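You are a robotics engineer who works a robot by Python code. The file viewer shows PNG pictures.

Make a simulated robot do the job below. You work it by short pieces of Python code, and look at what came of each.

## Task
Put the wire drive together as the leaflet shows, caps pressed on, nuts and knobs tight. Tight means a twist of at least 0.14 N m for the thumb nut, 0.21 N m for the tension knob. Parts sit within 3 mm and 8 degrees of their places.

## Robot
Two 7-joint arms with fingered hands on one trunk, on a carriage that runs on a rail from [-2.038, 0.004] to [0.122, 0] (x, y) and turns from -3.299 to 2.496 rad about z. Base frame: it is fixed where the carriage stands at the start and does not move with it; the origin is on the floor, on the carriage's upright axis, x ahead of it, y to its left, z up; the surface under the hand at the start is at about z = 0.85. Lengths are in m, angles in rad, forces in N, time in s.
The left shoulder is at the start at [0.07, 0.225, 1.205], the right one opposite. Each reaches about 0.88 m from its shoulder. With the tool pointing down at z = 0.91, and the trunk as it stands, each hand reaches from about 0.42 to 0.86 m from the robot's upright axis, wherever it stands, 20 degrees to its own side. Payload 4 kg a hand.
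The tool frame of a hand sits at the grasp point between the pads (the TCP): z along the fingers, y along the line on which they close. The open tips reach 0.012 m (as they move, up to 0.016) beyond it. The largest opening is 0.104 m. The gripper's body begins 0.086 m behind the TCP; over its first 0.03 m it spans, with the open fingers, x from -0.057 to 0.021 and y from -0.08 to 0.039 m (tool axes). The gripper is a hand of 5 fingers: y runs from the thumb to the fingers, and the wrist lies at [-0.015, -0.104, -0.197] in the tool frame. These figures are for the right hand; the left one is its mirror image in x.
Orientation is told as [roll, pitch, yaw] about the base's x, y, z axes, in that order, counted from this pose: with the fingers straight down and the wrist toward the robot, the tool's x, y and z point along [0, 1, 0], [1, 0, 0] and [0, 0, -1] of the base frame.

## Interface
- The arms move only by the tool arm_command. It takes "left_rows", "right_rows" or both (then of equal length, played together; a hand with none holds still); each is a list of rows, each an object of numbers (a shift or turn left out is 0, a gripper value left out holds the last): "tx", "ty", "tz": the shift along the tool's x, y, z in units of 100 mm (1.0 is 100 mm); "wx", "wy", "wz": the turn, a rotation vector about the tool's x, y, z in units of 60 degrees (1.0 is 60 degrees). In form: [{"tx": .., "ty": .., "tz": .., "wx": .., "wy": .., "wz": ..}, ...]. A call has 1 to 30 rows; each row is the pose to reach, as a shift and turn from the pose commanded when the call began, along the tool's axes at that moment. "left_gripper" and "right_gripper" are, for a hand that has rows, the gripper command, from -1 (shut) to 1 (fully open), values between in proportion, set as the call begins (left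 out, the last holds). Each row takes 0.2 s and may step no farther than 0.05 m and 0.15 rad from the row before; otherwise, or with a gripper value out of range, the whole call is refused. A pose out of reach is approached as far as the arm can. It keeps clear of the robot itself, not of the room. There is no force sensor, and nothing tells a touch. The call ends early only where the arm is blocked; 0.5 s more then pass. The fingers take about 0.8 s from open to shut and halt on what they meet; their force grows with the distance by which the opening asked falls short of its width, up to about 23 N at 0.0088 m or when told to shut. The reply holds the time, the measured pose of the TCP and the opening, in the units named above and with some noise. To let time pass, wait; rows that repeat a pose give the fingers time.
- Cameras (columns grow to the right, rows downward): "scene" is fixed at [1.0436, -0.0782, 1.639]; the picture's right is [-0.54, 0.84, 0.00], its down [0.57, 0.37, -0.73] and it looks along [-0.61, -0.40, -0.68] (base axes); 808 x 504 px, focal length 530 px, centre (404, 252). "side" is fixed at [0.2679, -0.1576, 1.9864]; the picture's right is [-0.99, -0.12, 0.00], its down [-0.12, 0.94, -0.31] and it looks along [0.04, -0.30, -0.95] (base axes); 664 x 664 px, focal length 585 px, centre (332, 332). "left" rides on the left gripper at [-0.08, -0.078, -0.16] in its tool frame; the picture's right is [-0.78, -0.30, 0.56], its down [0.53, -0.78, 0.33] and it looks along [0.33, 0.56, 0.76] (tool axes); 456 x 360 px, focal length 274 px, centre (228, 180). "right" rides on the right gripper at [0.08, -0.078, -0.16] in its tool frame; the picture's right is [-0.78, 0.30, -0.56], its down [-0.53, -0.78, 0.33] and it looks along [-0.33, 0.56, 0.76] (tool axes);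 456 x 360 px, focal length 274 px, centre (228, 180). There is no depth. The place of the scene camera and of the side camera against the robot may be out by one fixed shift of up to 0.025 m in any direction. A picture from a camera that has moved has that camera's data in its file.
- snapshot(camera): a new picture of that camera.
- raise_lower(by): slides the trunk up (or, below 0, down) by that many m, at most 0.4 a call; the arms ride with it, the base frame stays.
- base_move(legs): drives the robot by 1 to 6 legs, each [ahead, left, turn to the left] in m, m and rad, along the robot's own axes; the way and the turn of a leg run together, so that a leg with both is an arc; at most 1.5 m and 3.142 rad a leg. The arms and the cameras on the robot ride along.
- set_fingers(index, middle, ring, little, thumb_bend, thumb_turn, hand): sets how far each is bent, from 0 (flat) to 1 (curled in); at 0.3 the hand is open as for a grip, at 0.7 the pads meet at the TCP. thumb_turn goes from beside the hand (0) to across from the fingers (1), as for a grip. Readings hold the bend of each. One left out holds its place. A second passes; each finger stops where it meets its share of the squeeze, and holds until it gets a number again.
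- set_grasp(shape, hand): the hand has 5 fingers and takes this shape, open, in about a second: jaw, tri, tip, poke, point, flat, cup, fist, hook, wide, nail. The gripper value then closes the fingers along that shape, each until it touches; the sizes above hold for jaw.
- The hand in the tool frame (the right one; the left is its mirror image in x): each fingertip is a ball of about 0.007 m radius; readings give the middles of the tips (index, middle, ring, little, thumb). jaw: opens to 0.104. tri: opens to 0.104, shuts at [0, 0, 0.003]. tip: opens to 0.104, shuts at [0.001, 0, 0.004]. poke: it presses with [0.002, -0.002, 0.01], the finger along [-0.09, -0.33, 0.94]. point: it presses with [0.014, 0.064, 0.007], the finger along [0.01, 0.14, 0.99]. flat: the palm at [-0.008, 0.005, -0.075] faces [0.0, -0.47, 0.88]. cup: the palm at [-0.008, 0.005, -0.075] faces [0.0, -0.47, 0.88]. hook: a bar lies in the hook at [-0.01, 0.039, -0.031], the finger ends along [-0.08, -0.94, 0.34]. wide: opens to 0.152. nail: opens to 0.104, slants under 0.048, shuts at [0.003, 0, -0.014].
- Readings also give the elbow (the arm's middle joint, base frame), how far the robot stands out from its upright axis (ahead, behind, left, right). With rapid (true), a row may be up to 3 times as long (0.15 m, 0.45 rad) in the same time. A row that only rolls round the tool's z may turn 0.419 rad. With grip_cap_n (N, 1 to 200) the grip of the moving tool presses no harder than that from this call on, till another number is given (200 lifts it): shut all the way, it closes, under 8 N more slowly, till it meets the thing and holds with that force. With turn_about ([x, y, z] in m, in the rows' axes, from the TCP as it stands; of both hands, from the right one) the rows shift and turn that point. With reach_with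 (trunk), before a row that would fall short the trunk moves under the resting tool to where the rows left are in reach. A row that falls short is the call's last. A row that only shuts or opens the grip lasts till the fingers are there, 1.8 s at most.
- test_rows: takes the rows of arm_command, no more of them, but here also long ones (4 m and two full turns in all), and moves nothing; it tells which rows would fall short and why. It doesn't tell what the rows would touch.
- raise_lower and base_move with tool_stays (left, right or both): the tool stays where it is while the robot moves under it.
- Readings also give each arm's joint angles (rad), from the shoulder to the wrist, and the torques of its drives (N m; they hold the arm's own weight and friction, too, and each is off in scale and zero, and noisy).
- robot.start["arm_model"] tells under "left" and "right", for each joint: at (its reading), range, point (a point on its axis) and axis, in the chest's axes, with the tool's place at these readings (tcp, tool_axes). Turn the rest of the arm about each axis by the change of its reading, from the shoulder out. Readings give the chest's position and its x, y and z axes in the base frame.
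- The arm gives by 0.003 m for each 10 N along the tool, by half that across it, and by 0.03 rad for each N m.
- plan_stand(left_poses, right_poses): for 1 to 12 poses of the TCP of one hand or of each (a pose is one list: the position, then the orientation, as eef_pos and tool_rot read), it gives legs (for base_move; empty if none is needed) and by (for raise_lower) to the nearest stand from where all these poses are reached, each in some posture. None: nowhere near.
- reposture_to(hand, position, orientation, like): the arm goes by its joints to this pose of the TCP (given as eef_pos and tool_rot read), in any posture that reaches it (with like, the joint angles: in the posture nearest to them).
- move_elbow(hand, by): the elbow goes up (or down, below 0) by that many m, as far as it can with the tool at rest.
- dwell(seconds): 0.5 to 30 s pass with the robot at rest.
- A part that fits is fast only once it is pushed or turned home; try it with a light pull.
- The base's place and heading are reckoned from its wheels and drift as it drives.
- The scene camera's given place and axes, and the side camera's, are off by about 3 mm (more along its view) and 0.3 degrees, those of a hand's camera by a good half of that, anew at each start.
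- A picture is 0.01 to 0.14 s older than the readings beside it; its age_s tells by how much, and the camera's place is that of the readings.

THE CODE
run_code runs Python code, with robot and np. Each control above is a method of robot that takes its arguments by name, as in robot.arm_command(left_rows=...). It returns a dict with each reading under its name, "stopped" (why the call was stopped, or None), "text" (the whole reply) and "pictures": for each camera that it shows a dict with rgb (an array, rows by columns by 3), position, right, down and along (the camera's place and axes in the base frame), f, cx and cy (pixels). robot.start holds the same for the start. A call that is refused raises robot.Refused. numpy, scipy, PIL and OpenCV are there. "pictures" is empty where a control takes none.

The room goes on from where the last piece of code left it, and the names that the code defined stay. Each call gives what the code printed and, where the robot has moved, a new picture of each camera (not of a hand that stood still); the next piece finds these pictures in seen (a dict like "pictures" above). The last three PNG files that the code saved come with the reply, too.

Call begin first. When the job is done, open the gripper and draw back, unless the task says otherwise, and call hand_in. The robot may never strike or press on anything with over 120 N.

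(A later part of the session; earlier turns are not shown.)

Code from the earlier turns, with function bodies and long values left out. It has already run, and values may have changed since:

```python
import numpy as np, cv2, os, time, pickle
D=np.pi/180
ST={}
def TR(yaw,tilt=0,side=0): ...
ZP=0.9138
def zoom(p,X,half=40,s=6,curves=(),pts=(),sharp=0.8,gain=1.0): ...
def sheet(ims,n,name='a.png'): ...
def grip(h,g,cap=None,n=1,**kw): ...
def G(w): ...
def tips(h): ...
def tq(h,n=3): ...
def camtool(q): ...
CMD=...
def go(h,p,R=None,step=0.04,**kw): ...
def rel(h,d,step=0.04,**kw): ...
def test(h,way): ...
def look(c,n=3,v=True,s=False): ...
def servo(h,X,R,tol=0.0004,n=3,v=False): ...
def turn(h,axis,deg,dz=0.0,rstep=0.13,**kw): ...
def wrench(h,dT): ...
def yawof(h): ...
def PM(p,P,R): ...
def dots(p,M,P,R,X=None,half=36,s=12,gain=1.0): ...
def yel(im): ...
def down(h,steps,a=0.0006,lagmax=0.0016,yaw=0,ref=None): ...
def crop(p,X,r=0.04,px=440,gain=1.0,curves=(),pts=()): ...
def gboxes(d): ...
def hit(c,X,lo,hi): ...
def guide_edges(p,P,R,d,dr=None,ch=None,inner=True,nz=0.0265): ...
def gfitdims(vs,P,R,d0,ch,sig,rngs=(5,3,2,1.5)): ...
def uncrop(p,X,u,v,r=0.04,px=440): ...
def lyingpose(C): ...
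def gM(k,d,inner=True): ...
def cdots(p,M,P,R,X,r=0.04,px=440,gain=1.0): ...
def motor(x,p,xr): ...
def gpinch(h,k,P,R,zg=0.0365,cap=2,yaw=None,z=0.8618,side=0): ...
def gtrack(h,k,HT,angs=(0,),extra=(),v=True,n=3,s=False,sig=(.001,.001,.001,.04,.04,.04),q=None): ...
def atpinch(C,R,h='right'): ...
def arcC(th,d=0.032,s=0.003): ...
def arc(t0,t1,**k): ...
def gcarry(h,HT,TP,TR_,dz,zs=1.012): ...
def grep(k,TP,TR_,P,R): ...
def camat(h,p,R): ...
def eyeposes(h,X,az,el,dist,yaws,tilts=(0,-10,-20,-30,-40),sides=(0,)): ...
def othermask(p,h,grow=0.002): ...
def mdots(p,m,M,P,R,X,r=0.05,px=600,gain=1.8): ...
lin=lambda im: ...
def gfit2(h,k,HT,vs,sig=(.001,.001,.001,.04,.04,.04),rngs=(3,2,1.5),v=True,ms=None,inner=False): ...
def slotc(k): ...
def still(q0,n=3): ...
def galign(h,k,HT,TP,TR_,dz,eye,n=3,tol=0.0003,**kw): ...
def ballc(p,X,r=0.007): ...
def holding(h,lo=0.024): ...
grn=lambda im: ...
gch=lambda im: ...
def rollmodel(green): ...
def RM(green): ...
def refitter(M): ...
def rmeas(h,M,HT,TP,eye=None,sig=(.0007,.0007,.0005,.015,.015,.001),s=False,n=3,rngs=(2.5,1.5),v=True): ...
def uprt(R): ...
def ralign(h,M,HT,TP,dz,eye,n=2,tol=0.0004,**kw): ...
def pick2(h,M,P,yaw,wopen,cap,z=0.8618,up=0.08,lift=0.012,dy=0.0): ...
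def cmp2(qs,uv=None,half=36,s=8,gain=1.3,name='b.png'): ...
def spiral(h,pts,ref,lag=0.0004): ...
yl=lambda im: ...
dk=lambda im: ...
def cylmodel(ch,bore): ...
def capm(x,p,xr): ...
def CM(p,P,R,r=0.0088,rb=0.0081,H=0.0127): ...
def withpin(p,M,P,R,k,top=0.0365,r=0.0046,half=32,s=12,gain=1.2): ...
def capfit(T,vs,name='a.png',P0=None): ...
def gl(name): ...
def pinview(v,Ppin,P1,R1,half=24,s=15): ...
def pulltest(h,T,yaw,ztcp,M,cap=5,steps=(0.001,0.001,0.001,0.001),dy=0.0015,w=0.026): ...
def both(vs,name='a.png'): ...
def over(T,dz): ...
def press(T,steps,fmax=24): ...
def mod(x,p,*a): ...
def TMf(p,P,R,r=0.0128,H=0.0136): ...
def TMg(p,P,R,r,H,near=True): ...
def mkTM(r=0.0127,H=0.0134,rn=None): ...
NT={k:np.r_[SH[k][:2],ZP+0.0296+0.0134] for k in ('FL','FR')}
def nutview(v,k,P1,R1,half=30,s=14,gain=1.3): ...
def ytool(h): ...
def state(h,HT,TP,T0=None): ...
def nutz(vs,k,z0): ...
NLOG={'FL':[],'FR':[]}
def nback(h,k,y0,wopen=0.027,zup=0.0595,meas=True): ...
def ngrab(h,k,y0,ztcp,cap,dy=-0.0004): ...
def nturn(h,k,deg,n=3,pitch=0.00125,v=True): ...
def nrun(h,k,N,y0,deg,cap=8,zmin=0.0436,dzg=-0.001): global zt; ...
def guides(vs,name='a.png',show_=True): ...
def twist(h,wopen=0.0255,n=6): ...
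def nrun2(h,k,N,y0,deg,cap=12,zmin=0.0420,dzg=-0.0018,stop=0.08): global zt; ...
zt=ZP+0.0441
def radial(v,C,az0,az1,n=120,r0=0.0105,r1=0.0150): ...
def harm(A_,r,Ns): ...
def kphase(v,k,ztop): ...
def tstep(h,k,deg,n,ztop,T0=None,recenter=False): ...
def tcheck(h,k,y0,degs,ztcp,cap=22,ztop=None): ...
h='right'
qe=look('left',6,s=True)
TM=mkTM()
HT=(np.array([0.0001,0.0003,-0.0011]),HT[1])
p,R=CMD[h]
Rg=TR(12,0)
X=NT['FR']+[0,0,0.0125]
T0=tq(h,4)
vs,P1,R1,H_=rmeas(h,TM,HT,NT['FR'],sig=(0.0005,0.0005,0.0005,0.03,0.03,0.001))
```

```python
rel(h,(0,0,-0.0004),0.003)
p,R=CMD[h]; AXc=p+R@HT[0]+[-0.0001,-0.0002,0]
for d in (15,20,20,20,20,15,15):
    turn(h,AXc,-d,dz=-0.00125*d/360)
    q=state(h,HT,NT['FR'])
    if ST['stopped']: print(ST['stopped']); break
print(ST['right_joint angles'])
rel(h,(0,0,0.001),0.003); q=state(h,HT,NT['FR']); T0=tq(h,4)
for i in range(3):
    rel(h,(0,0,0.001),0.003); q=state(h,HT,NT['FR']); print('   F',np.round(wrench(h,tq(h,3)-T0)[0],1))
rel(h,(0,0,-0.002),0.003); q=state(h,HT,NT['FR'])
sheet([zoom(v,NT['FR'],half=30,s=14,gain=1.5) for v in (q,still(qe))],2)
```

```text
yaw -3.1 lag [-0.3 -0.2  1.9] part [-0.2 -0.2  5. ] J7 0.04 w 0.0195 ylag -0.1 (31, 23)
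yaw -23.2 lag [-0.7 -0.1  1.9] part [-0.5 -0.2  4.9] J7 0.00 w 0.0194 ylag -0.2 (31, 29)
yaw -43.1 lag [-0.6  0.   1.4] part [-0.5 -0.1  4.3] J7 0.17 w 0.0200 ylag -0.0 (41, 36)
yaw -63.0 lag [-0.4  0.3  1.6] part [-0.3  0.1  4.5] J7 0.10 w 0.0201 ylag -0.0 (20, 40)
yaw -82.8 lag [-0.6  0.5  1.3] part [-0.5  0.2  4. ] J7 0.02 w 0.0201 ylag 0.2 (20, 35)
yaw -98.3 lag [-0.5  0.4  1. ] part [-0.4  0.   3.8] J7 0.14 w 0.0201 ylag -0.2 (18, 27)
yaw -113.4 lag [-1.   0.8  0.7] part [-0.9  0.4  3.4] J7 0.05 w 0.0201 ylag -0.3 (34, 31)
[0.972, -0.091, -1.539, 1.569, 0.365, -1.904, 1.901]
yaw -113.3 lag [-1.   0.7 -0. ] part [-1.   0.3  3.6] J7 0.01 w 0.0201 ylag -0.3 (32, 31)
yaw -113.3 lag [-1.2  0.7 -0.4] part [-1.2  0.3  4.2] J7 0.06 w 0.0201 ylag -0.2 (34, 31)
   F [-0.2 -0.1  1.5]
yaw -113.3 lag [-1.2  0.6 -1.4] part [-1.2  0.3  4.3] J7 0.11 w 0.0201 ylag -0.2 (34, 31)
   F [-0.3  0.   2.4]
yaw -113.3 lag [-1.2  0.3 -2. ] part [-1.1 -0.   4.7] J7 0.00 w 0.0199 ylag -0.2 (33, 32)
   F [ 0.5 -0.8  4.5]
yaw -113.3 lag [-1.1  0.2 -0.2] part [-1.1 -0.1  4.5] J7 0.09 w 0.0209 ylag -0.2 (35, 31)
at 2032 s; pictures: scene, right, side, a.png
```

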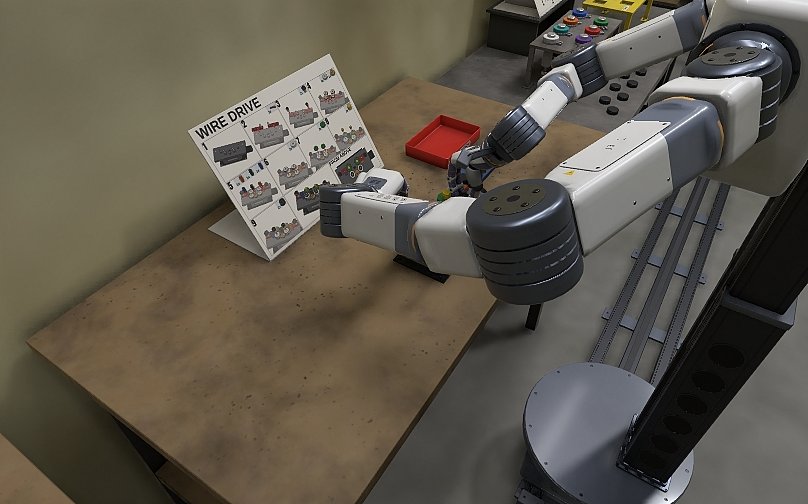

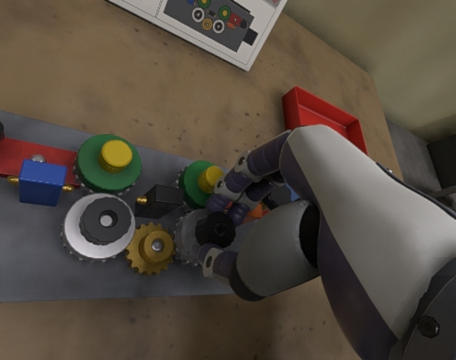

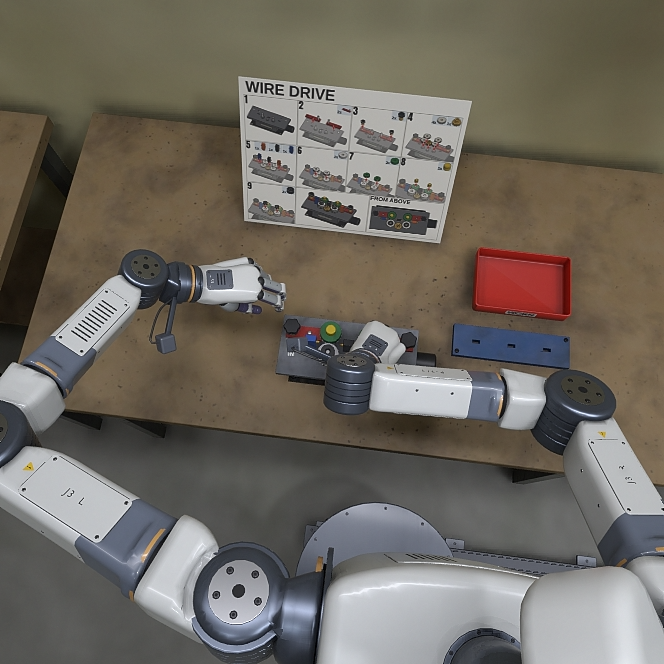

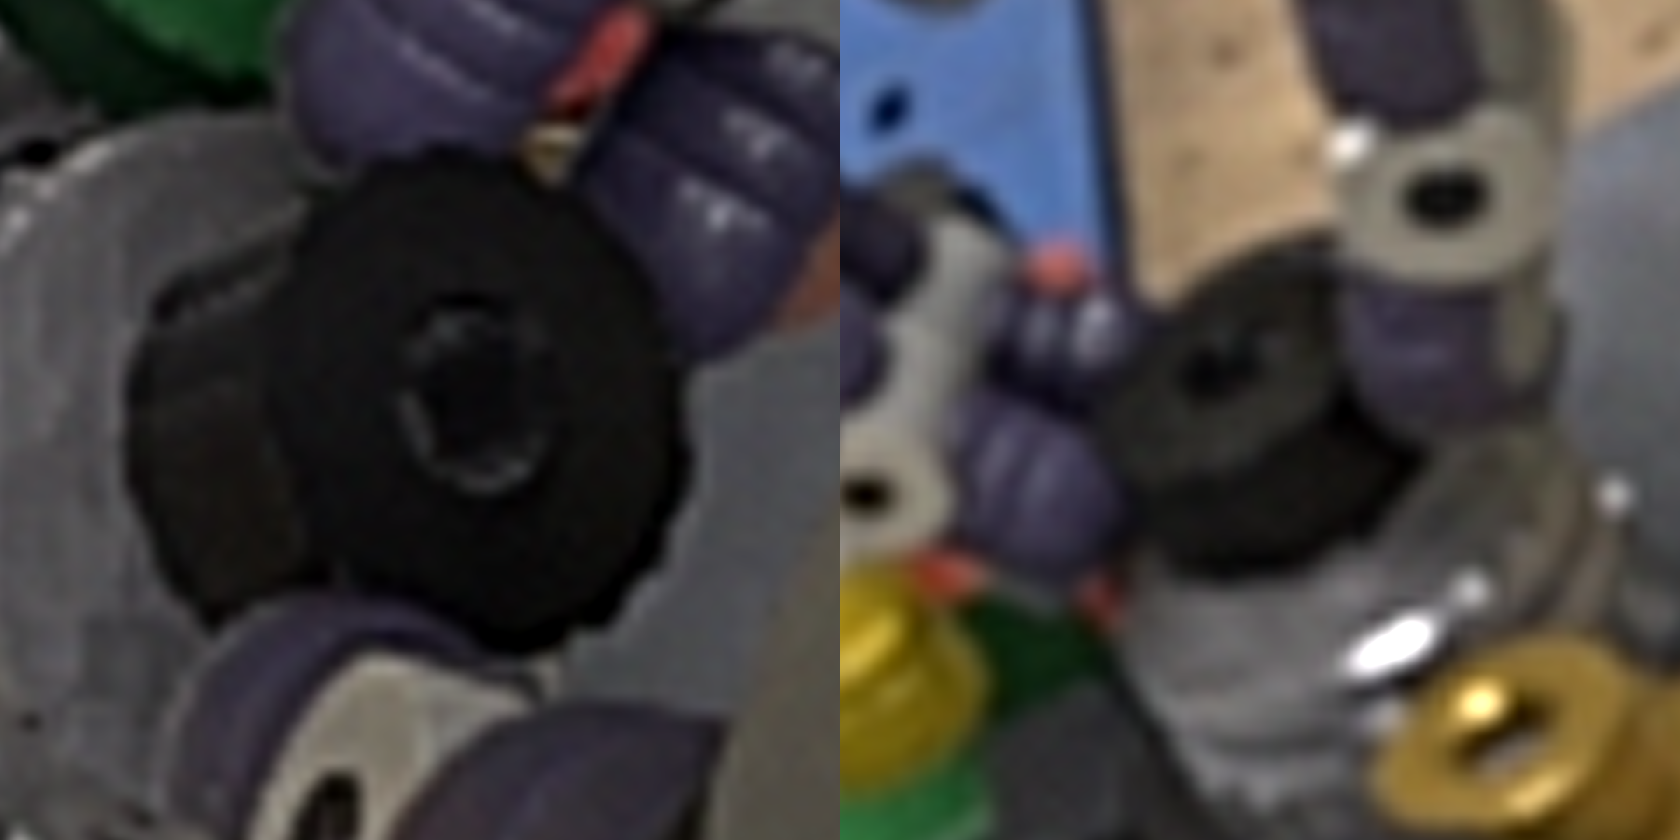

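```python
def nlift(h,k,wopen=0.027,zup=0.060):
    global zt
    grip(h,G(wopen),cap=8,n=3)
    p,R=CMD[h]; go(h,[p[0],p[1],ZP+zup],R,step=0.008)
    q=look(h,3,False,True); vr=still(qe,4)
    P,R,n_,m_=nutz([q,vr],k,zt); NLOG[k].append(P[2]-ZP)
    print('nut',np.round((P-np.r_[NT[k][:2],ZP])*1000,2),n_,round(m_,2),q['nf'])
    zt=0.5*(P[2]+zt)
    return q,vr
def nrun3(h,k,N,y0,deg,cap=8,zmin=0.0436,dzg=-0.0012,n=3):
    global zt
    ims=[]
    for i in range(N):
        q,vr=nlift(h,k)
        ims.append(zoom(vr,NT[k]-[0,0,0.004],half=24,s=9,gain=1.5))
        turn(h,NT[k],y0-yawof(h),rstep=0.3)
        go(h,np.r_[NT[k][:2],ZP+0.060],TR(y0,0)); look(h,3,False,True)
        ngrab(h,k,y0,max(zt+dzg,ZP+zmin),cap,dy=0.0)
        ok=nturn(h,k,deg,n=n)
        zt-=0.00125*deg/360
        if not ok: break
    sheet(ims,min(4,len(ims)))
zt=ZP+0.0484
nrun3(h,'FR',4,10,110)
```

```text
nut [ 0.26  0.13 48.85] 29 0.15 (35, 34)
    (-27 lag [-0.4  0.3  0.3] yl -0.2 J7 0.13 w 19.3) (-63 lag [-0.5  0.6  1.3] yl -0.1 J7 0.06 w 18.3) (-100 lag [0.1 0.8 0.9] yl -0.4 J7 0.04 w 19.1)
nut [-0.18 -0.1  48.02] 46 0.16 (20, 27)
    (-27 lag [-1.  -0.2  0.3] yl -0.2 J7 -0.02 w 20.9) (-63 lag [-0.8 -0.1  0.5] yl -0.4 J7 0.06 w 18.9) (-100 lag [-0.5  0.5  0.2] yl -0.0 J7 0.16 w 19.1)
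nut [ 0.02 -0.04 48.01] 42 0.09 (20, 28)
    (-27 lag [-0.2  0.3  0.8] yl 0.1 J7 0.06 w 19.1) (-63 lag [0.2 0.6 0.9] yl 0.1 J7 0.11 w 20.1) (-100 lag [0.2 0.9 0.5] yl 0.2 J7 0.10 w 19.1)
nut [-0.02 -0.   47.35] 49 0.14 (20, 27)
    (-27 lag [-0.3 -0.4 -0.9] yl 0.2 J7 0.11 w 19.4) (-63 lag [-0.7  0.1 -0.4] yl 0.5 J7 0.12 w 19.5) (-100 lag [-0.6  0.7 -0.7] yl 0.3 J7 0.16 w 19.4)
at 2100 s; pictures: scene, right, side, a.png
```

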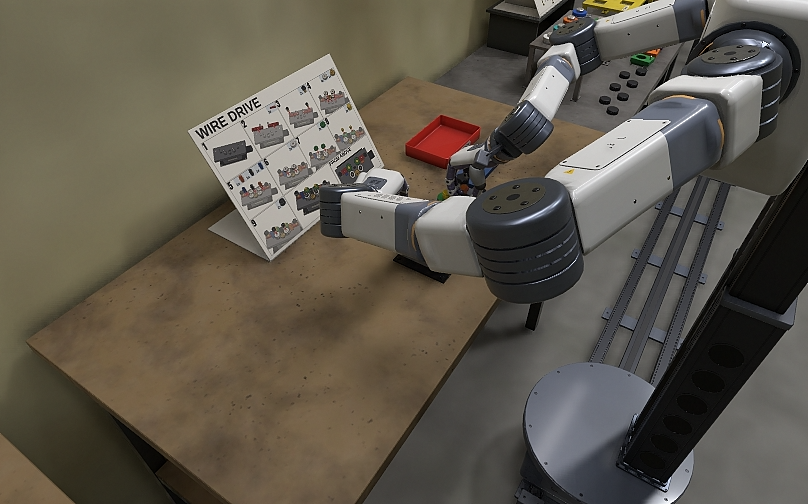

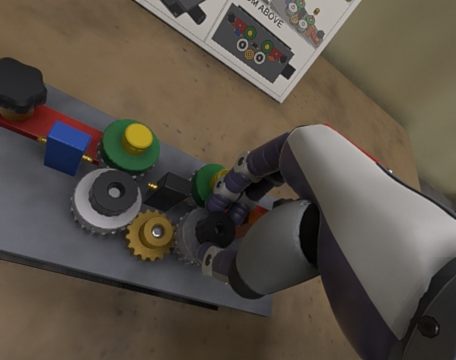

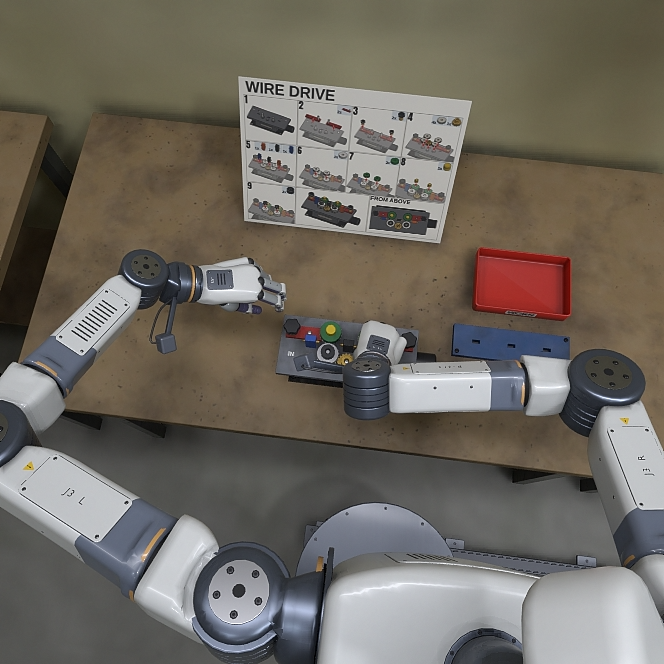

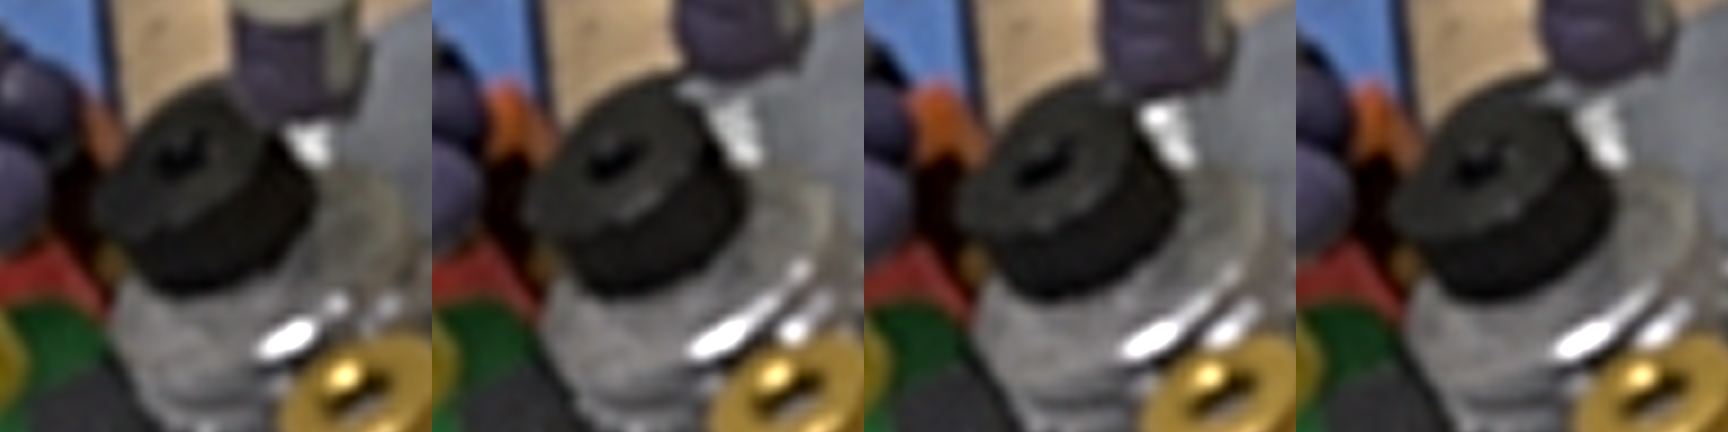

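```python
nrun3(h,'FR',7,10,110,zmin=0.0440)
```

```text
nut [-0.04 -0.21 47.31] 45 0.16 (21, 28)
    (-27 lag [-0.2  0.2 -0.2] yl 0.3 J7 0.04 w 18.9) (-63 lag [-0.   0.2  0.2] yl 0.2 J7 0.03 w 18.2) (-100 lag [-0.   0.7 -0.2] yl 0.1 J7 -0.01 w 17.7)
nut [-0.05 -0.11 46.91] 44 0.14 (19, 28)
    (-27 lag [-0.6  0.1  0.5] yl -0.0 J7 0.04 w 18.2) (-63 lag [0.  0.4 0.9] yl -0.2 J7 0.14 w 17.9) (-100 lag [-0.1  0.9  0.6] yl -0.2 J7 0.07 w 19.0)
nut [-0.06 -0.16 46.49] 47 0.13 (21, 27)
    (-27 lag [-0.3  0.2  0.6] yl -0.0 J7 0.10 w 15.8) (-63 lag [0.1 0.4 0.6] yl -0.3 J7 -0.01 w 16.5) (-100 lag [-0.1  0.6  0.3] yl -0.2 J7 -0.06 w 15.9)
nut [ 0.05 -0.17 46.35] 52 0.13 (20, 28)
    (-27 lag [0.1 1.8 0.7] yl -0.1 J7 0.08 w 16.8) (-63 lag [ 0.8  1.3 -0.2] yl -0.1 J7 -0.04 w 17.6) (-100 lag [ 1.3  0.7 -0.6] yl -0.3 J7 -0.06 w 17.7)
nut [-0.18 -0.14 45.62] 54 0.17 (19, 27)
    (-27 lag [-0.5  0.9  1. ] yl 0.3 J7 0.07 w 17.0) (-63 lag [-1.   0.8  0.3] yl -0.2 J7 0.06 w 17.6) (-100 lag [-0.2  1.2  0. ] yl 0.1 J7 0.09 w 18.1)
nut [-0.07 -0.17 45.31] 58 0.13 (20, 27)
    (-27 lag [0.  1.  1.3] yl 0.2 J7 0.07 w 18.3) (-63 lag [-0.3  1.2  0.7] yl 0.1 J7 0.03 w 18.4) (-100 lag [-0.1  1.3  0.5] yl 0.2 J7 -0.01 w 18.3)
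nut [-0.17 -0.11 44.83] 63 0.12 (21, 27)
    (-27 lag [-0.   0.2  0.6] yl 0.2 J7 0.17 w 18.7) (-63 lag [-0.   0.6  0.8] yl 0.2 J7 0.07 w 18.1) (-100 lag [0.1 1.3 0.8] yl 0.3 J7 0.14 w 17.6)
at 2219 s; pictures: scene, side, a.png
```

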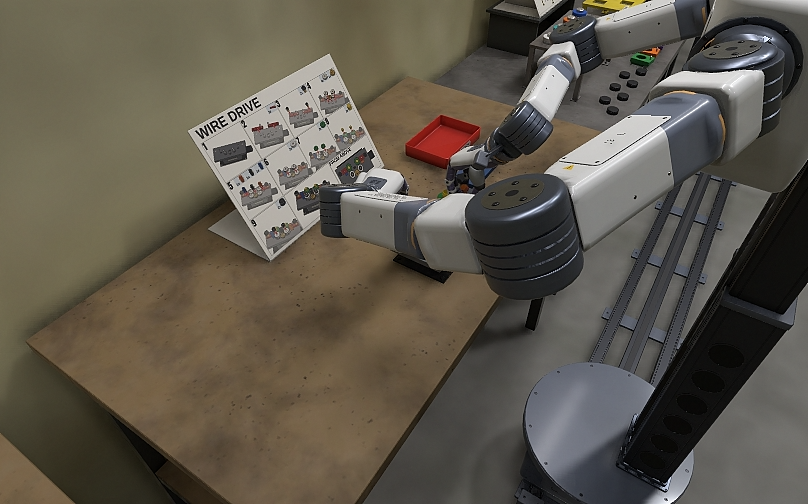

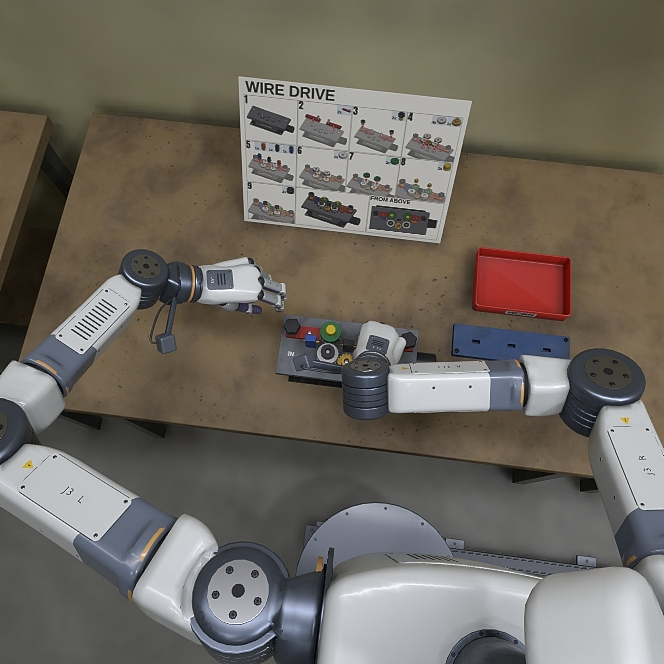

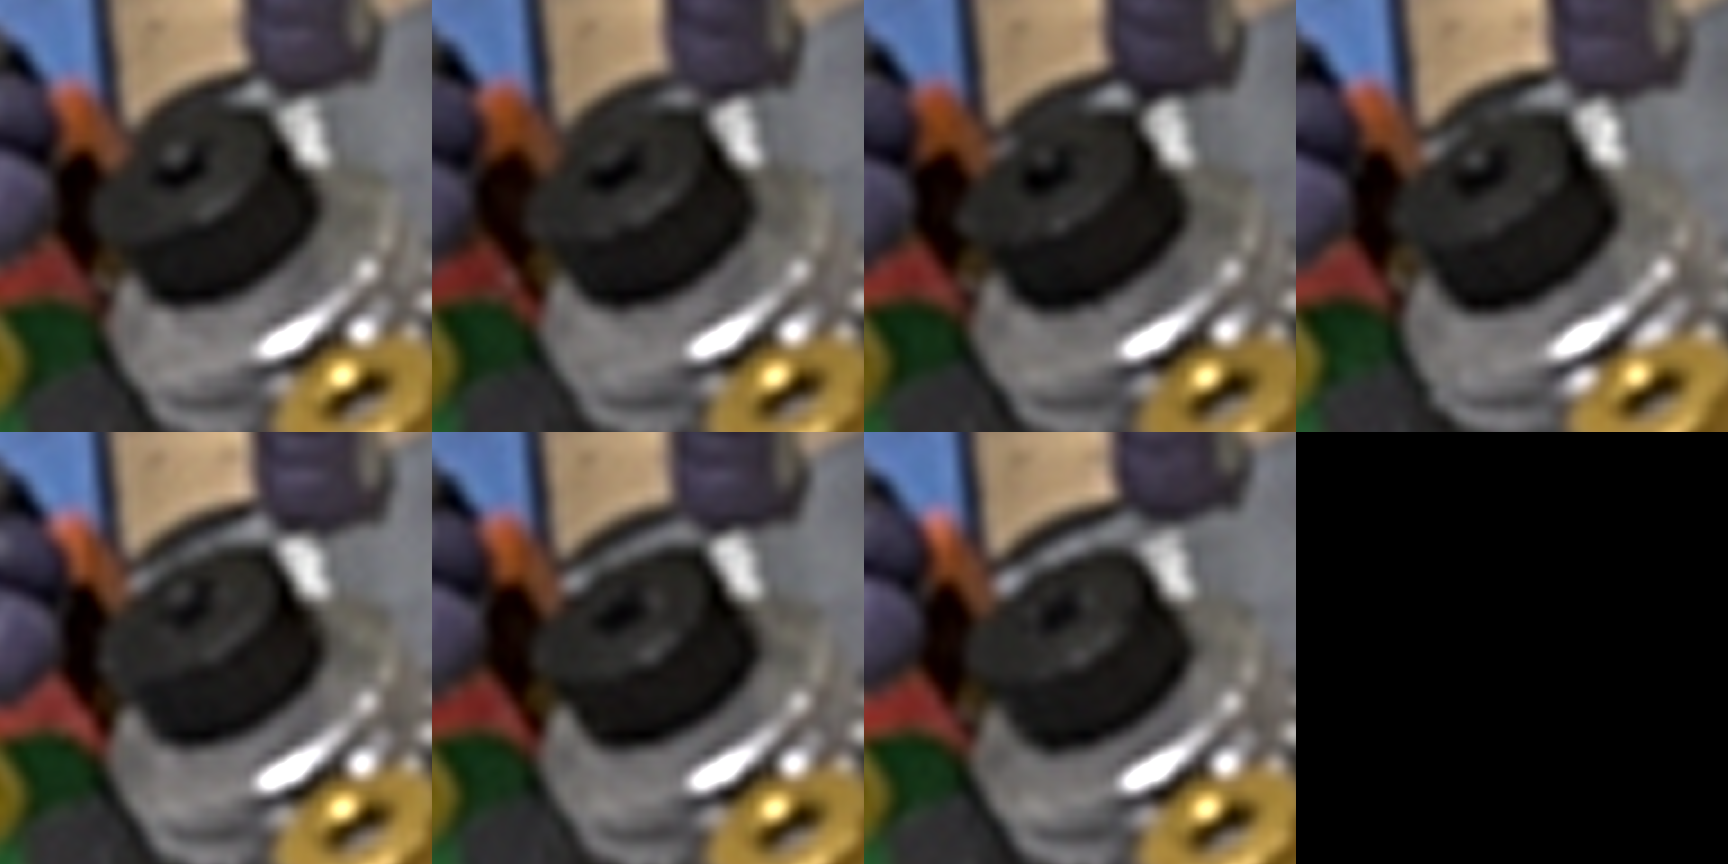

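```python
def nshort(h,k,y0,degs,ztcp,cap=14,stop=0.12):
    q,vr=nlift(h,k,wopen=0.0255,zup=0.058)
    turn(h,NT[k],y0-yawof(h),rstep=0.3)
    go(h,np.r_[NT[k][:2],ZP+0.058],TR(y0,0)); q=look(h,5,False,True); print('  free phase',np.round(kphase(q,k,zt),2))
    ngrab(h,k,y0,ztcp,8,dy=0.0); grip(h,-1,cap=cap,n=3)
    T0=tq(h,5); q0=look(h,4,False); ph0=kphase(q0,k,zt)[0]; pt,Rt=camtool(q0); y_0=np.arctan2(Rt[1,1],Rt[0,1])/D; lag0=pt-CMD[h][0]
    for d in degs:
        p,R=CMD[h]; turn(h,p,-d)
        q=look(h,4,False); pt,Rt=camtool(q); F,Mo=wrench(h,tq(h,4)-T0); yw=np.arctan2(Rt[1,1],Rt[0,1])/D
        ph,a=kphase(q,k,zt); slip=((ph-ph0)-(yw-y_0)+6)%22.5-6
        print('  yaw %.1f ph %.1f a %.2f slip %.1f'%(yw,ph,a,slip),'lag',np.round((pt-CMD[h][0])*1000,1),'F',np.round(F,1),'Mz %.3f'%Mo[2],tips(h)[0][:2],tips(h)[1][:2],tips(h)[4][:2])
        if np.abs(pt-CMD[h][0]-lag0)[:2].max()>0.002 or np.hypot(*F[:2])>6 or abs(Mo[2])>0.3 or ST['stopped']: break
    return twist(h,n=6)
for i in range(3):
    tw=nshort(h,'FR',-62,[11,11,11,11],ZP+0.0425)
    zt-=0.00015
    if abs(tw)>0.09: break
```

```text
nut [-0.18 -0.14 44.47] 61 0.11 (21, 28)
  free phase [20.99  0.15]
  yaw -72.1 ph 9.9 a 0.11 slip 0.8 lag [1.9 1.5 1.1] F [-1.7  0.4 -1.4] Mz -0.242 [8.5, 14.8] [-9.0, 17.1] [2.3, -16.8]
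  yaw -83.5 ph 1.6 a 0.15 slip 3.9 lag [0.7 0.9 1.4] F [-2.   0.5 -2.7] Mz -0.087 [8.5, 14.8] [-9.3, 15.7] [1.1, -17.3]
  yaw -94.7 ph 14.8 a 0.20 slip 5.8 lag [1.8 1.2 0.4] F [-3.1  1.7 -0.8] Mz -0.053 [8.5, 14.8] [-9.3, 16.8] [-1.8, -15.9]
  yaw -105.9 ph 7.1 a 0.16 slip 9.4 lag [1.  1.  0.3] F [-3.2  2.8 -0.4] Mz -0.052 [9.1, 16.3] [-9.6, 16.8] [-0.8, -17.0]
    twist -0.040  dJ7 -0.118  F [-3.1  1.5 -2.8]  yaw give -0.10 deg
nut [-0.09 -0.22 44.37] 49 0.12 (30, 26)
  free phase [3.5  0.21]
  yaw -72.6 ph 19.6 a 0.20 slip 5.9 lag [1.5 0.1 1.1] F [ 0.8  0.1 -1.8] Mz -0.237 [8.9, 14.5] [-7.1, 14.7] [0.1, -18.7]
  yaw -83.9 ph 14.5 a 0.65 slip 12.2 lag [-0.4 -0.9  1.1] F [ 1.3  0.3 -1.3] Mz -0.066 [8.9, 14.5] [-8.6, 14.3] [1.0, -18.1]
  yaw -95.1 ph 18.2 a 0.22 slip 4.6 lag [ 0.8 -0.1  0.9] F [-0.5  2.6 -0.6] Mz -0.093 [8.3, 14.8] [-8.7, 15.3] [-1.2, -18.1]
  yaw -105.9 ph 21.0 a 0.27 slip -4.3 lag [0.5 0.2 0.8] F [0.7 3.3 0.7] Mz -0.153 [8.6, 14.2] [-7.7, 15.2] [-0.4, -18.2]
    twist -0.041  dJ7 0.053  F [0.6 0.1 0.5]  yaw give 0.00 deg
nut [ 0.1  -0.06 44.62] 47 0.09 (28, 29)
  free phase [2.45 0.15]
  yaw -72.5 ph 3.0 a 0.26 slip 9.3 lag [1.5 1.4 1.1] F [-1.5  0.7 -2.1] Mz -0.255 [8.7, 15.3] [-9.2, 16.0] [0.1, -16.3]
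  yaw -83.7 ph 4.2 a 0.29 slip -0.8 lag [-0.4  0.6  0.8] F [-0.3  1.1 -3.3] Mz -0.167 [8.7, 15.3] [-8.8, 14.6] [1.5, -16.6]
  yaw -94.6 ph 22.3 a 0.13 slip 5.7 lag [0.6 0.5 0.5] F [-2.1  1.1  0.7] Mz -0.115 [8.7, 15.3] [-8.2, 16.1] [-0.4, -16.7]
  yaw -105.6 ph 9.2 a 0.16 slip 3.7 lag [0.6 0.7 0.6] F [-0.9  2.7  1.2] Mz -0.142 [8.1, 15.4] [-7.9, 16.1] [-0.4, -16.7]
    twist -0.050  dJ7 0.048  F [-0.2 -0.6  0.1]  yaw give 0.04 deg
at 2309 s; pictures: scene, right, side
```

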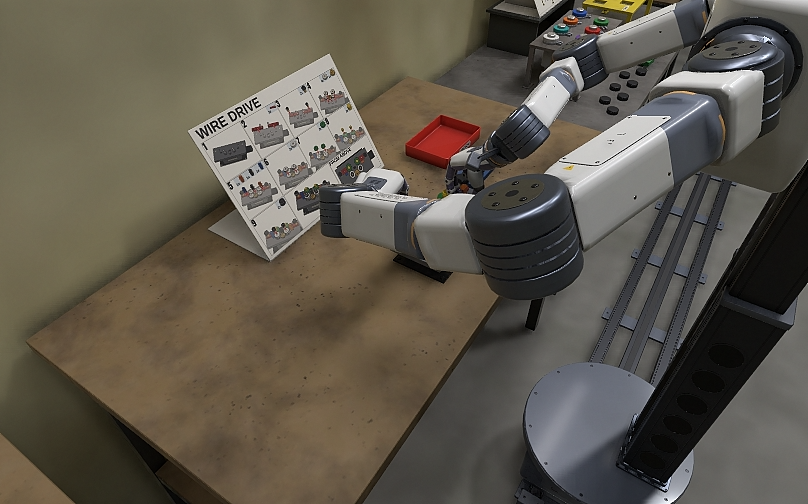

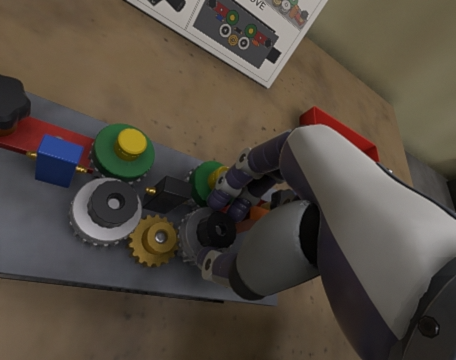

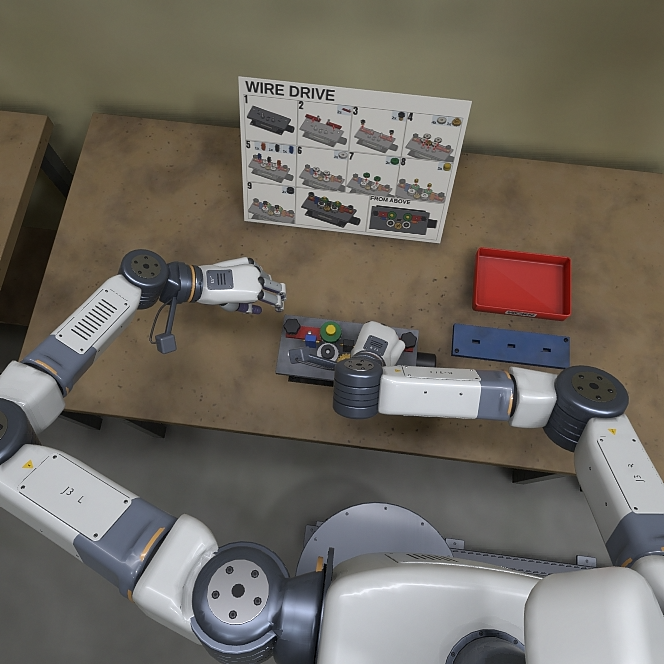

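```python
def nfine(h,k,y0,degs,ztcp,cap=20):
    grip(h,G(0.0255),cap=6,n=2)
    p,R=CMD[h]; go(h,[p[0],p[1],ZP+0.058],R,step=0.008)
    go(h,np.r_[NT[k][:2],ZP+0.058],TR(y0,0)); q=look(h,8,False,True); vr=still(qe,4)
    P,R,n_,m_=nutz([q,vr],k,zt)
    print('nut z %.2f free phase'%((P[2]-ZP)*1000),np.round(kphase(q,k,zt),2))
    FIM.append(zoom(q,NT[k]-[0,0,0.005],half=22,s=10,gain=2.2))
    ngrab(h,k,y0,ztcp,8,dy=0.0); grip(h,-1,cap=cap,n=3)
    T0=tq(h,5); pt,Rt=camtool(look(h,3,False)); lag0=pt-CMD[h][0]
    for d in degs:
        p,R=CMD[h]; turn(h,p,-d)
        q=look(h,3,False); pt,Rt=camtool(q); F,Mo=wrench(h,tq(h,4)-T0); yw=np.arctan2(Rt[1,1],Rt[0,1])/D
        print('  yaw %.1f'%yw,'lag',np.round((pt-CMD[h][0])*1000,1),'F',np.round(F,1),'Mz %.3f'%Mo[2],tips(h)[0][:2],tips(h)[1][:2],tips(h)[4][:2])
        if np.abs(pt-CMD[h][0]-lag0)[:2].max()>0.002 or np.hypot(*F[:2])>6 or abs(Mo[2])>0.3 or ST['stopped']: break
    return twist(h,n=8)
FIM=[]; zt=ZP+0.0442
for i in range(4):
    tw=nfine(h,'FR',-90,[8,8],ZP+0.0425)
    if abs(tw)>0.22: break
sheet(FIM,len(FIM))
```

```text
nut z 43.95 free phase [7.86 0.17]
  yaw -97.6 lag [0.1 1.  0.5] F [-1.1  2.1  0.2] Mz -0.058 [8.3, 15.2] [-9.0, 16.4] [-0.4, -17.4]
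  yaw -105.8 lag [1.1 0.7 0.4] F [-2.   1.5 -1.5] Mz -0.125 [8.3, 15.2] [-9.0, 16.4] [-2.8, -17.5]
    twist -0.070  dJ7 -0.030  F [-2.3  0.  -2.1]  yaw give 0.14 deg
nut z 43.91 free phase [14.16  0.11]
  yaw -97.6 lag [0.7 0.9 0.3] F [-2.3  1.1 -1.5] Mz -0.108 [9.9, 13.9] [-9.2, 15.8] [-1.7, -16.2]
  yaw -105.7 lag [0.5 0.9 0.4] F [-2.   0.7 -0.2] Mz -0.183 [9.9, 13.9] [-10.3, 14.9] [-0.4, -16.3]
    twist -0.119  dJ7 0.088  F [-1.4 -1.7 -0.2]  yaw give 0.27 deg
nut z 44.21 free phase [4.31 0.11]
  yaw -97.9 lag [-0.3 -0.4  0.3] F [-0.   1.3 -0.6] Mz -0.075 [8.1, 13.4] [-8.8, 14.5] [-0.7, -17.9]
  yaw -105.8 lag [ 0.6 -0.6  0.3] F [0.1 2.1 0.5] Mz -0.254 [9.6, 13.6] [-7.5, 14.5] [0.6, -18.3]
    twist -0.180  dJ7 0.179  F [ 0.9 -0.1  0.4]  yaw give 0.34 deg
nut z 43.93 free phase [3.87 0.1 ]
  yaw -97.7 lag [2.3 0.8 1. ] F [-1.9 -0.2  1.8] Mz -0.041 [8.7, 14.0] [-9.5, 17.8] [-1.2, -16.7]
  yaw -105.8 lag [2.5 0.6 0.9] F [-2.   1.9  0.2] Mz -0.236 [8.7, 14.3] [-9.1, 16.9] [-0.6, -16.9]
    twist -0.149  dJ7 -0.011  F [-2.6  1.  -3.5]  yaw give 0.38 deg
at 2406 s; pictures: scene, right, side, a.png
```

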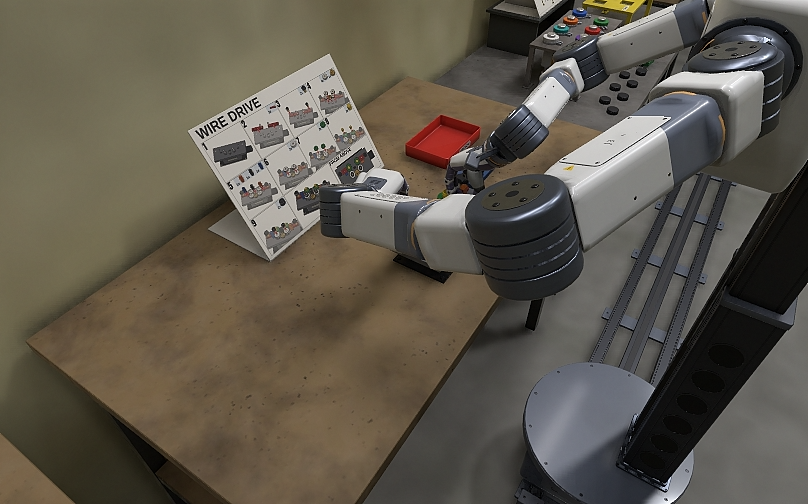

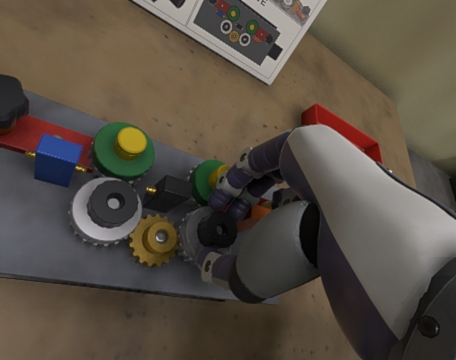

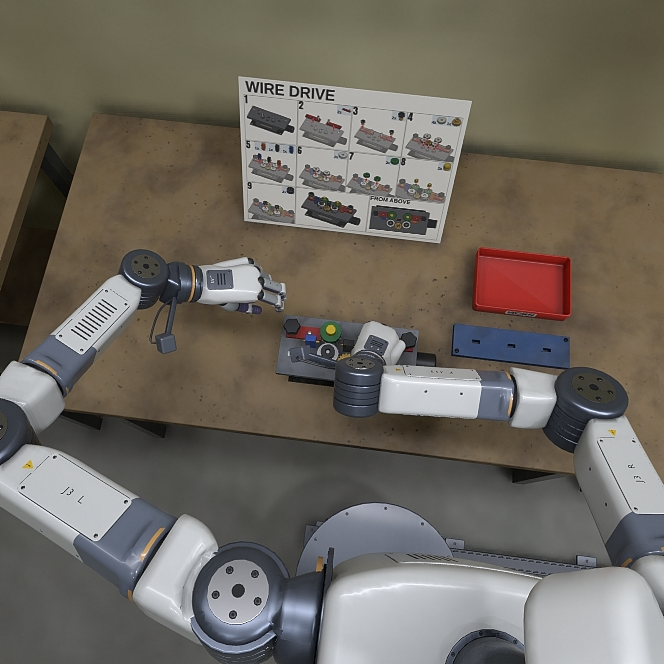

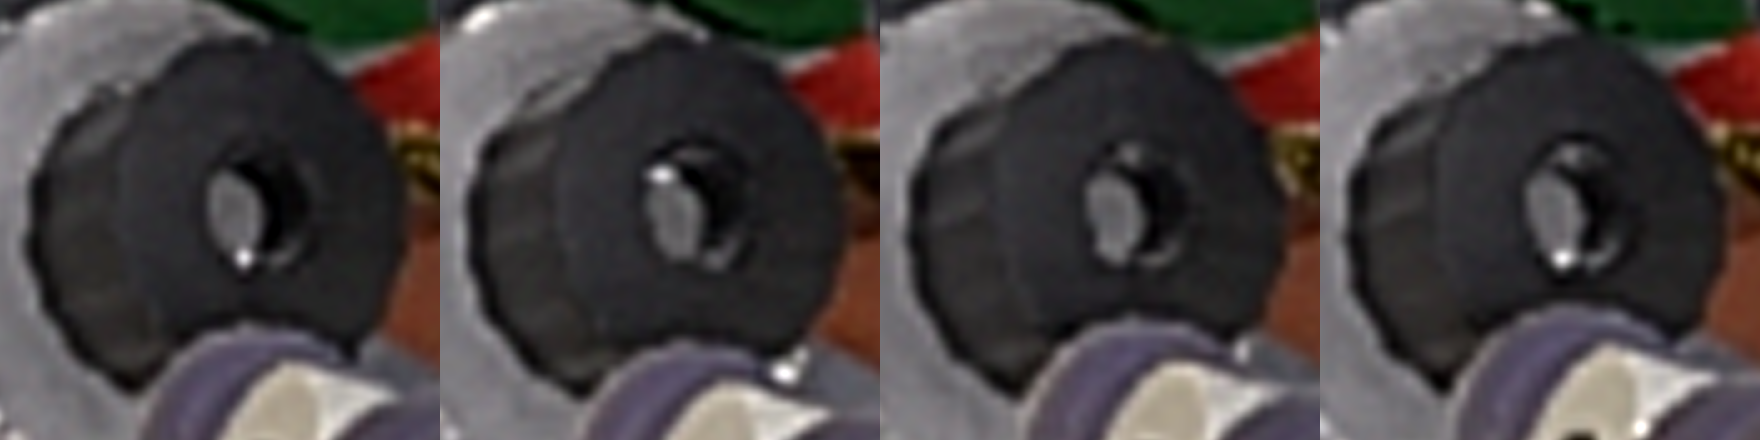

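```python
FIM=[]
for i in range(3):
    tw=nfine(h,'FR',-89,[9,6,3,3],ZP+0.0420,cap=23)
    if abs(tw)>0.24: break
p,R=CMD[h]; go(h,[p[0],p[1],ZP+0.058],R,step=0.008)
go(h,np.r_[NT['FR'][:2],ZP+0.058],TR(-89,0)); q=look(h,8,False,True); print('free phase',np.round(kphase(q,'FR',zt),2))
FIM.append(zoom(q,NT['FR']-[0,0,0.005],half=22,s=10,gain=2.2))
sheet(FIM,len(FIM))
```

```text
nut z 44.05 free phase [2.9  0.15]
  yaw -97.5 lag [ 0.1 -0.6  0.7] F [-0.1  0.3  0.5] Mz -0.008 [9.8, 13.0] [-7.8, 13.8] [-0.8, -18.6]
  yaw -103.5 lag [ 0.5 -0.4  0.7] F [-0.6  0.6 -0.2] Mz -0.120 [9.8, 13.0] [-8.0, 15.8] [-0.1, -18.4]
  yaw -106.1 lag [ 0.7 -0.3  0.6] F [-0.7  0.9  0. ] Mz -0.139 [10.1, 12.6] [-8.0, 15.8] [-0.1, -18.4]
  yaw -109.3 lag [ 0.6 -0.3  0.5] F [-2.1  1.2  0.5] Mz -0.131 [10.1, 12.6] [-9.8, 14.9] [-0.6, -16.9]
    twist -0.156  dJ7 -0.004  F [-2.1  1.8 -2.3]  yaw give 0.40 deg
nut z 44.04 free phase [1.03 0.13]
  yaw -97.3 lag [0.5 0.2 1.1] F [-2.9  1.6 -0.3] Mz -0.129 [9.1, 12.7] [-8.0, 16.1] [0.2, -18.1]
  yaw -103.0 lag [ 1.2 -0.3  1.1] F [-2.9  2.2  0.5] Mz -0.082 [9.1, 12.7] [-8.0, 16.1] [-1.5, -16.6]
  yaw -106.3 lag [ 1.5 -0.   1.2] F [-3.1  2.5  0.3] Mz -0.127 [9.1, 12.7] [-9.2, 16.6] [-1.2, -17.2]
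    twist -0.154  dJ7 -0.004  F [-2.   2.2 -2.3]  yaw give 0.38 deg
nut z 43.78 free phase [0.68 0.15]
  yaw -97.8 lag [ 1.7 -0.3  1.2] F [-2.8  0.9 -0.3] Mz -0.029 [9.1, 12.5] [-9.7, 15.2] [-2.7, -17.9]
  yaw -103.9 lag [ 0.6 -0.5  1.3] F [-2.7  1.5 -0.1] Mz -0.084 [9.1, 12.5] [-12.0, 13.9] [0.2, -17.9]
  yaw -106.6 lag [ 0.8 -0.4  1.3] F [-3.1  0.8  1.4] Mz -0.183 [9.1, 12.5] [-12.0, 13.9] [-1.1, -18.0]
  yaw -109.7 lag [ 1.2 -1.   0.9] F [-3.2  1.1  0.9] Mz -0.133 [8.2, 12.7] [-12.0, 13.9] [-2.2, -18.7]
    twist -0.176  dJ7 0.016  F [-2.6  1.6 -1.5]  yaw give 0.22 deg
free phase [20.33  0.1 ]
at 2492 s; pictures: scene, right, side, a.png
```

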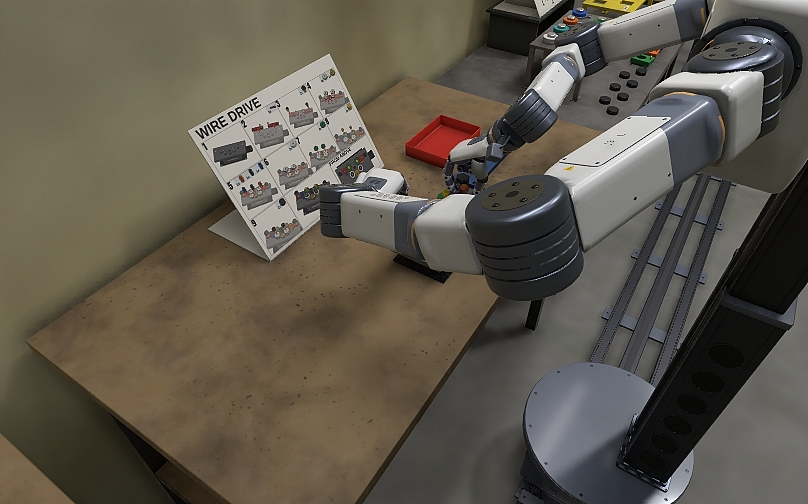

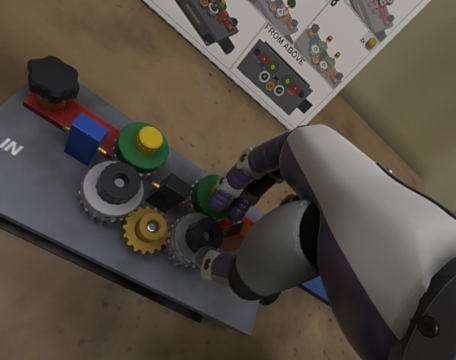

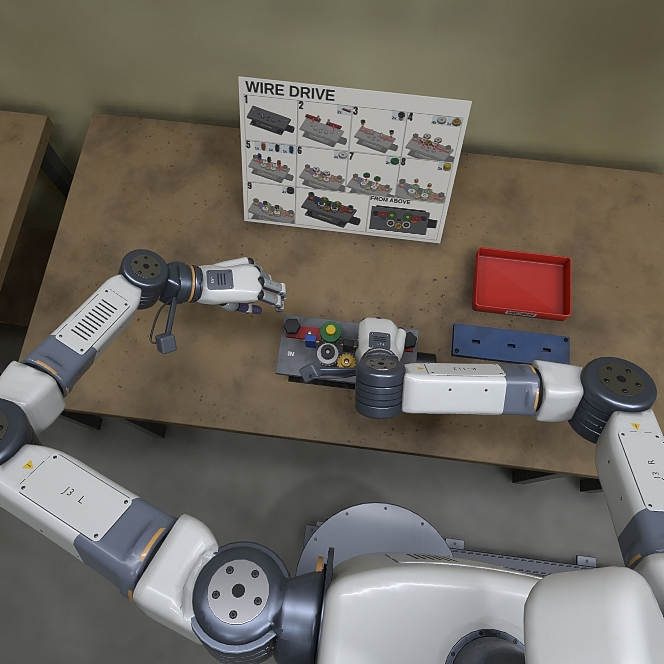

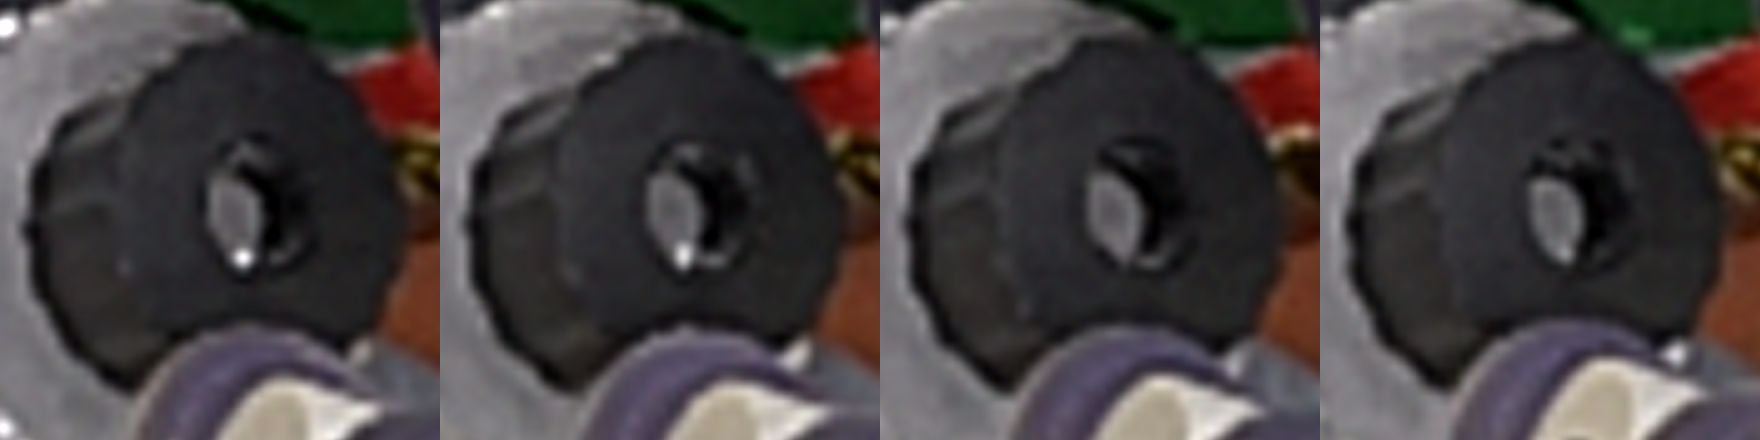

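```python
go('right',np.r_[NT['FR'][:2],1.01],TR(-70,0))
go('right',[0.12,-0.48,1.03],TR(-30,-10))
go('right',[0.07,-0.49,1.02],TR(-12,-26))
qe=look('right',5,s=True)
h='left'
X=NT['FR']
way=[(np.array([0.36,-0.48,1.02]),TR(-130,-5)),(X+[0,0,0.045],TR(-90,0)),(X+[0,0,0.015],TR(-72,0)),(X,TR(-72,0)),(X,TR(-92,0))]
print(test(h,way)[:300])
go(h,*way[0]); go(h,*way[1]); go(h,*way[2])
q=look(h,s=True); print(ST['left_joint angles'], np.round(robot.start['arm_model']['left']['range'],2).tolist())
```

```text
look right (39, 35) TCP [  69.1 -491.8 1019.1] -cmd mm [-0.9 -1.8 -0.9] mrad [-3.  -3.4  1.2] w 0.0255
every row is in reach
left fingertips at the last pose, as now bent (base frame): [[0.228, -0.47, 0.953], [0.245, -0.471, 0.953], [0.262, -0.444, 1.012], [0.274, -0.444, 1.019], [0.238, -0.43, 0.954]]
look left (28, 28) TCP [ 236.9 -451.8  971.6] -cmd mm [ 1.1 -1.2 -0.2] mrad [-6.3  0.8  0.9] w 0.0244
[1.175, 0.658, -1.742, 2.162, 0.461, -1.635, 1.922] [[-1.15, 2.97], [-0.4, 2.57], [-2.57, 2.57], [0.03, 2.51], [-2.86, 2.86], [-2.01, 2.01], [-3.0, 3.0]]
at 2501 s; pictures: scene, right, left, side
```

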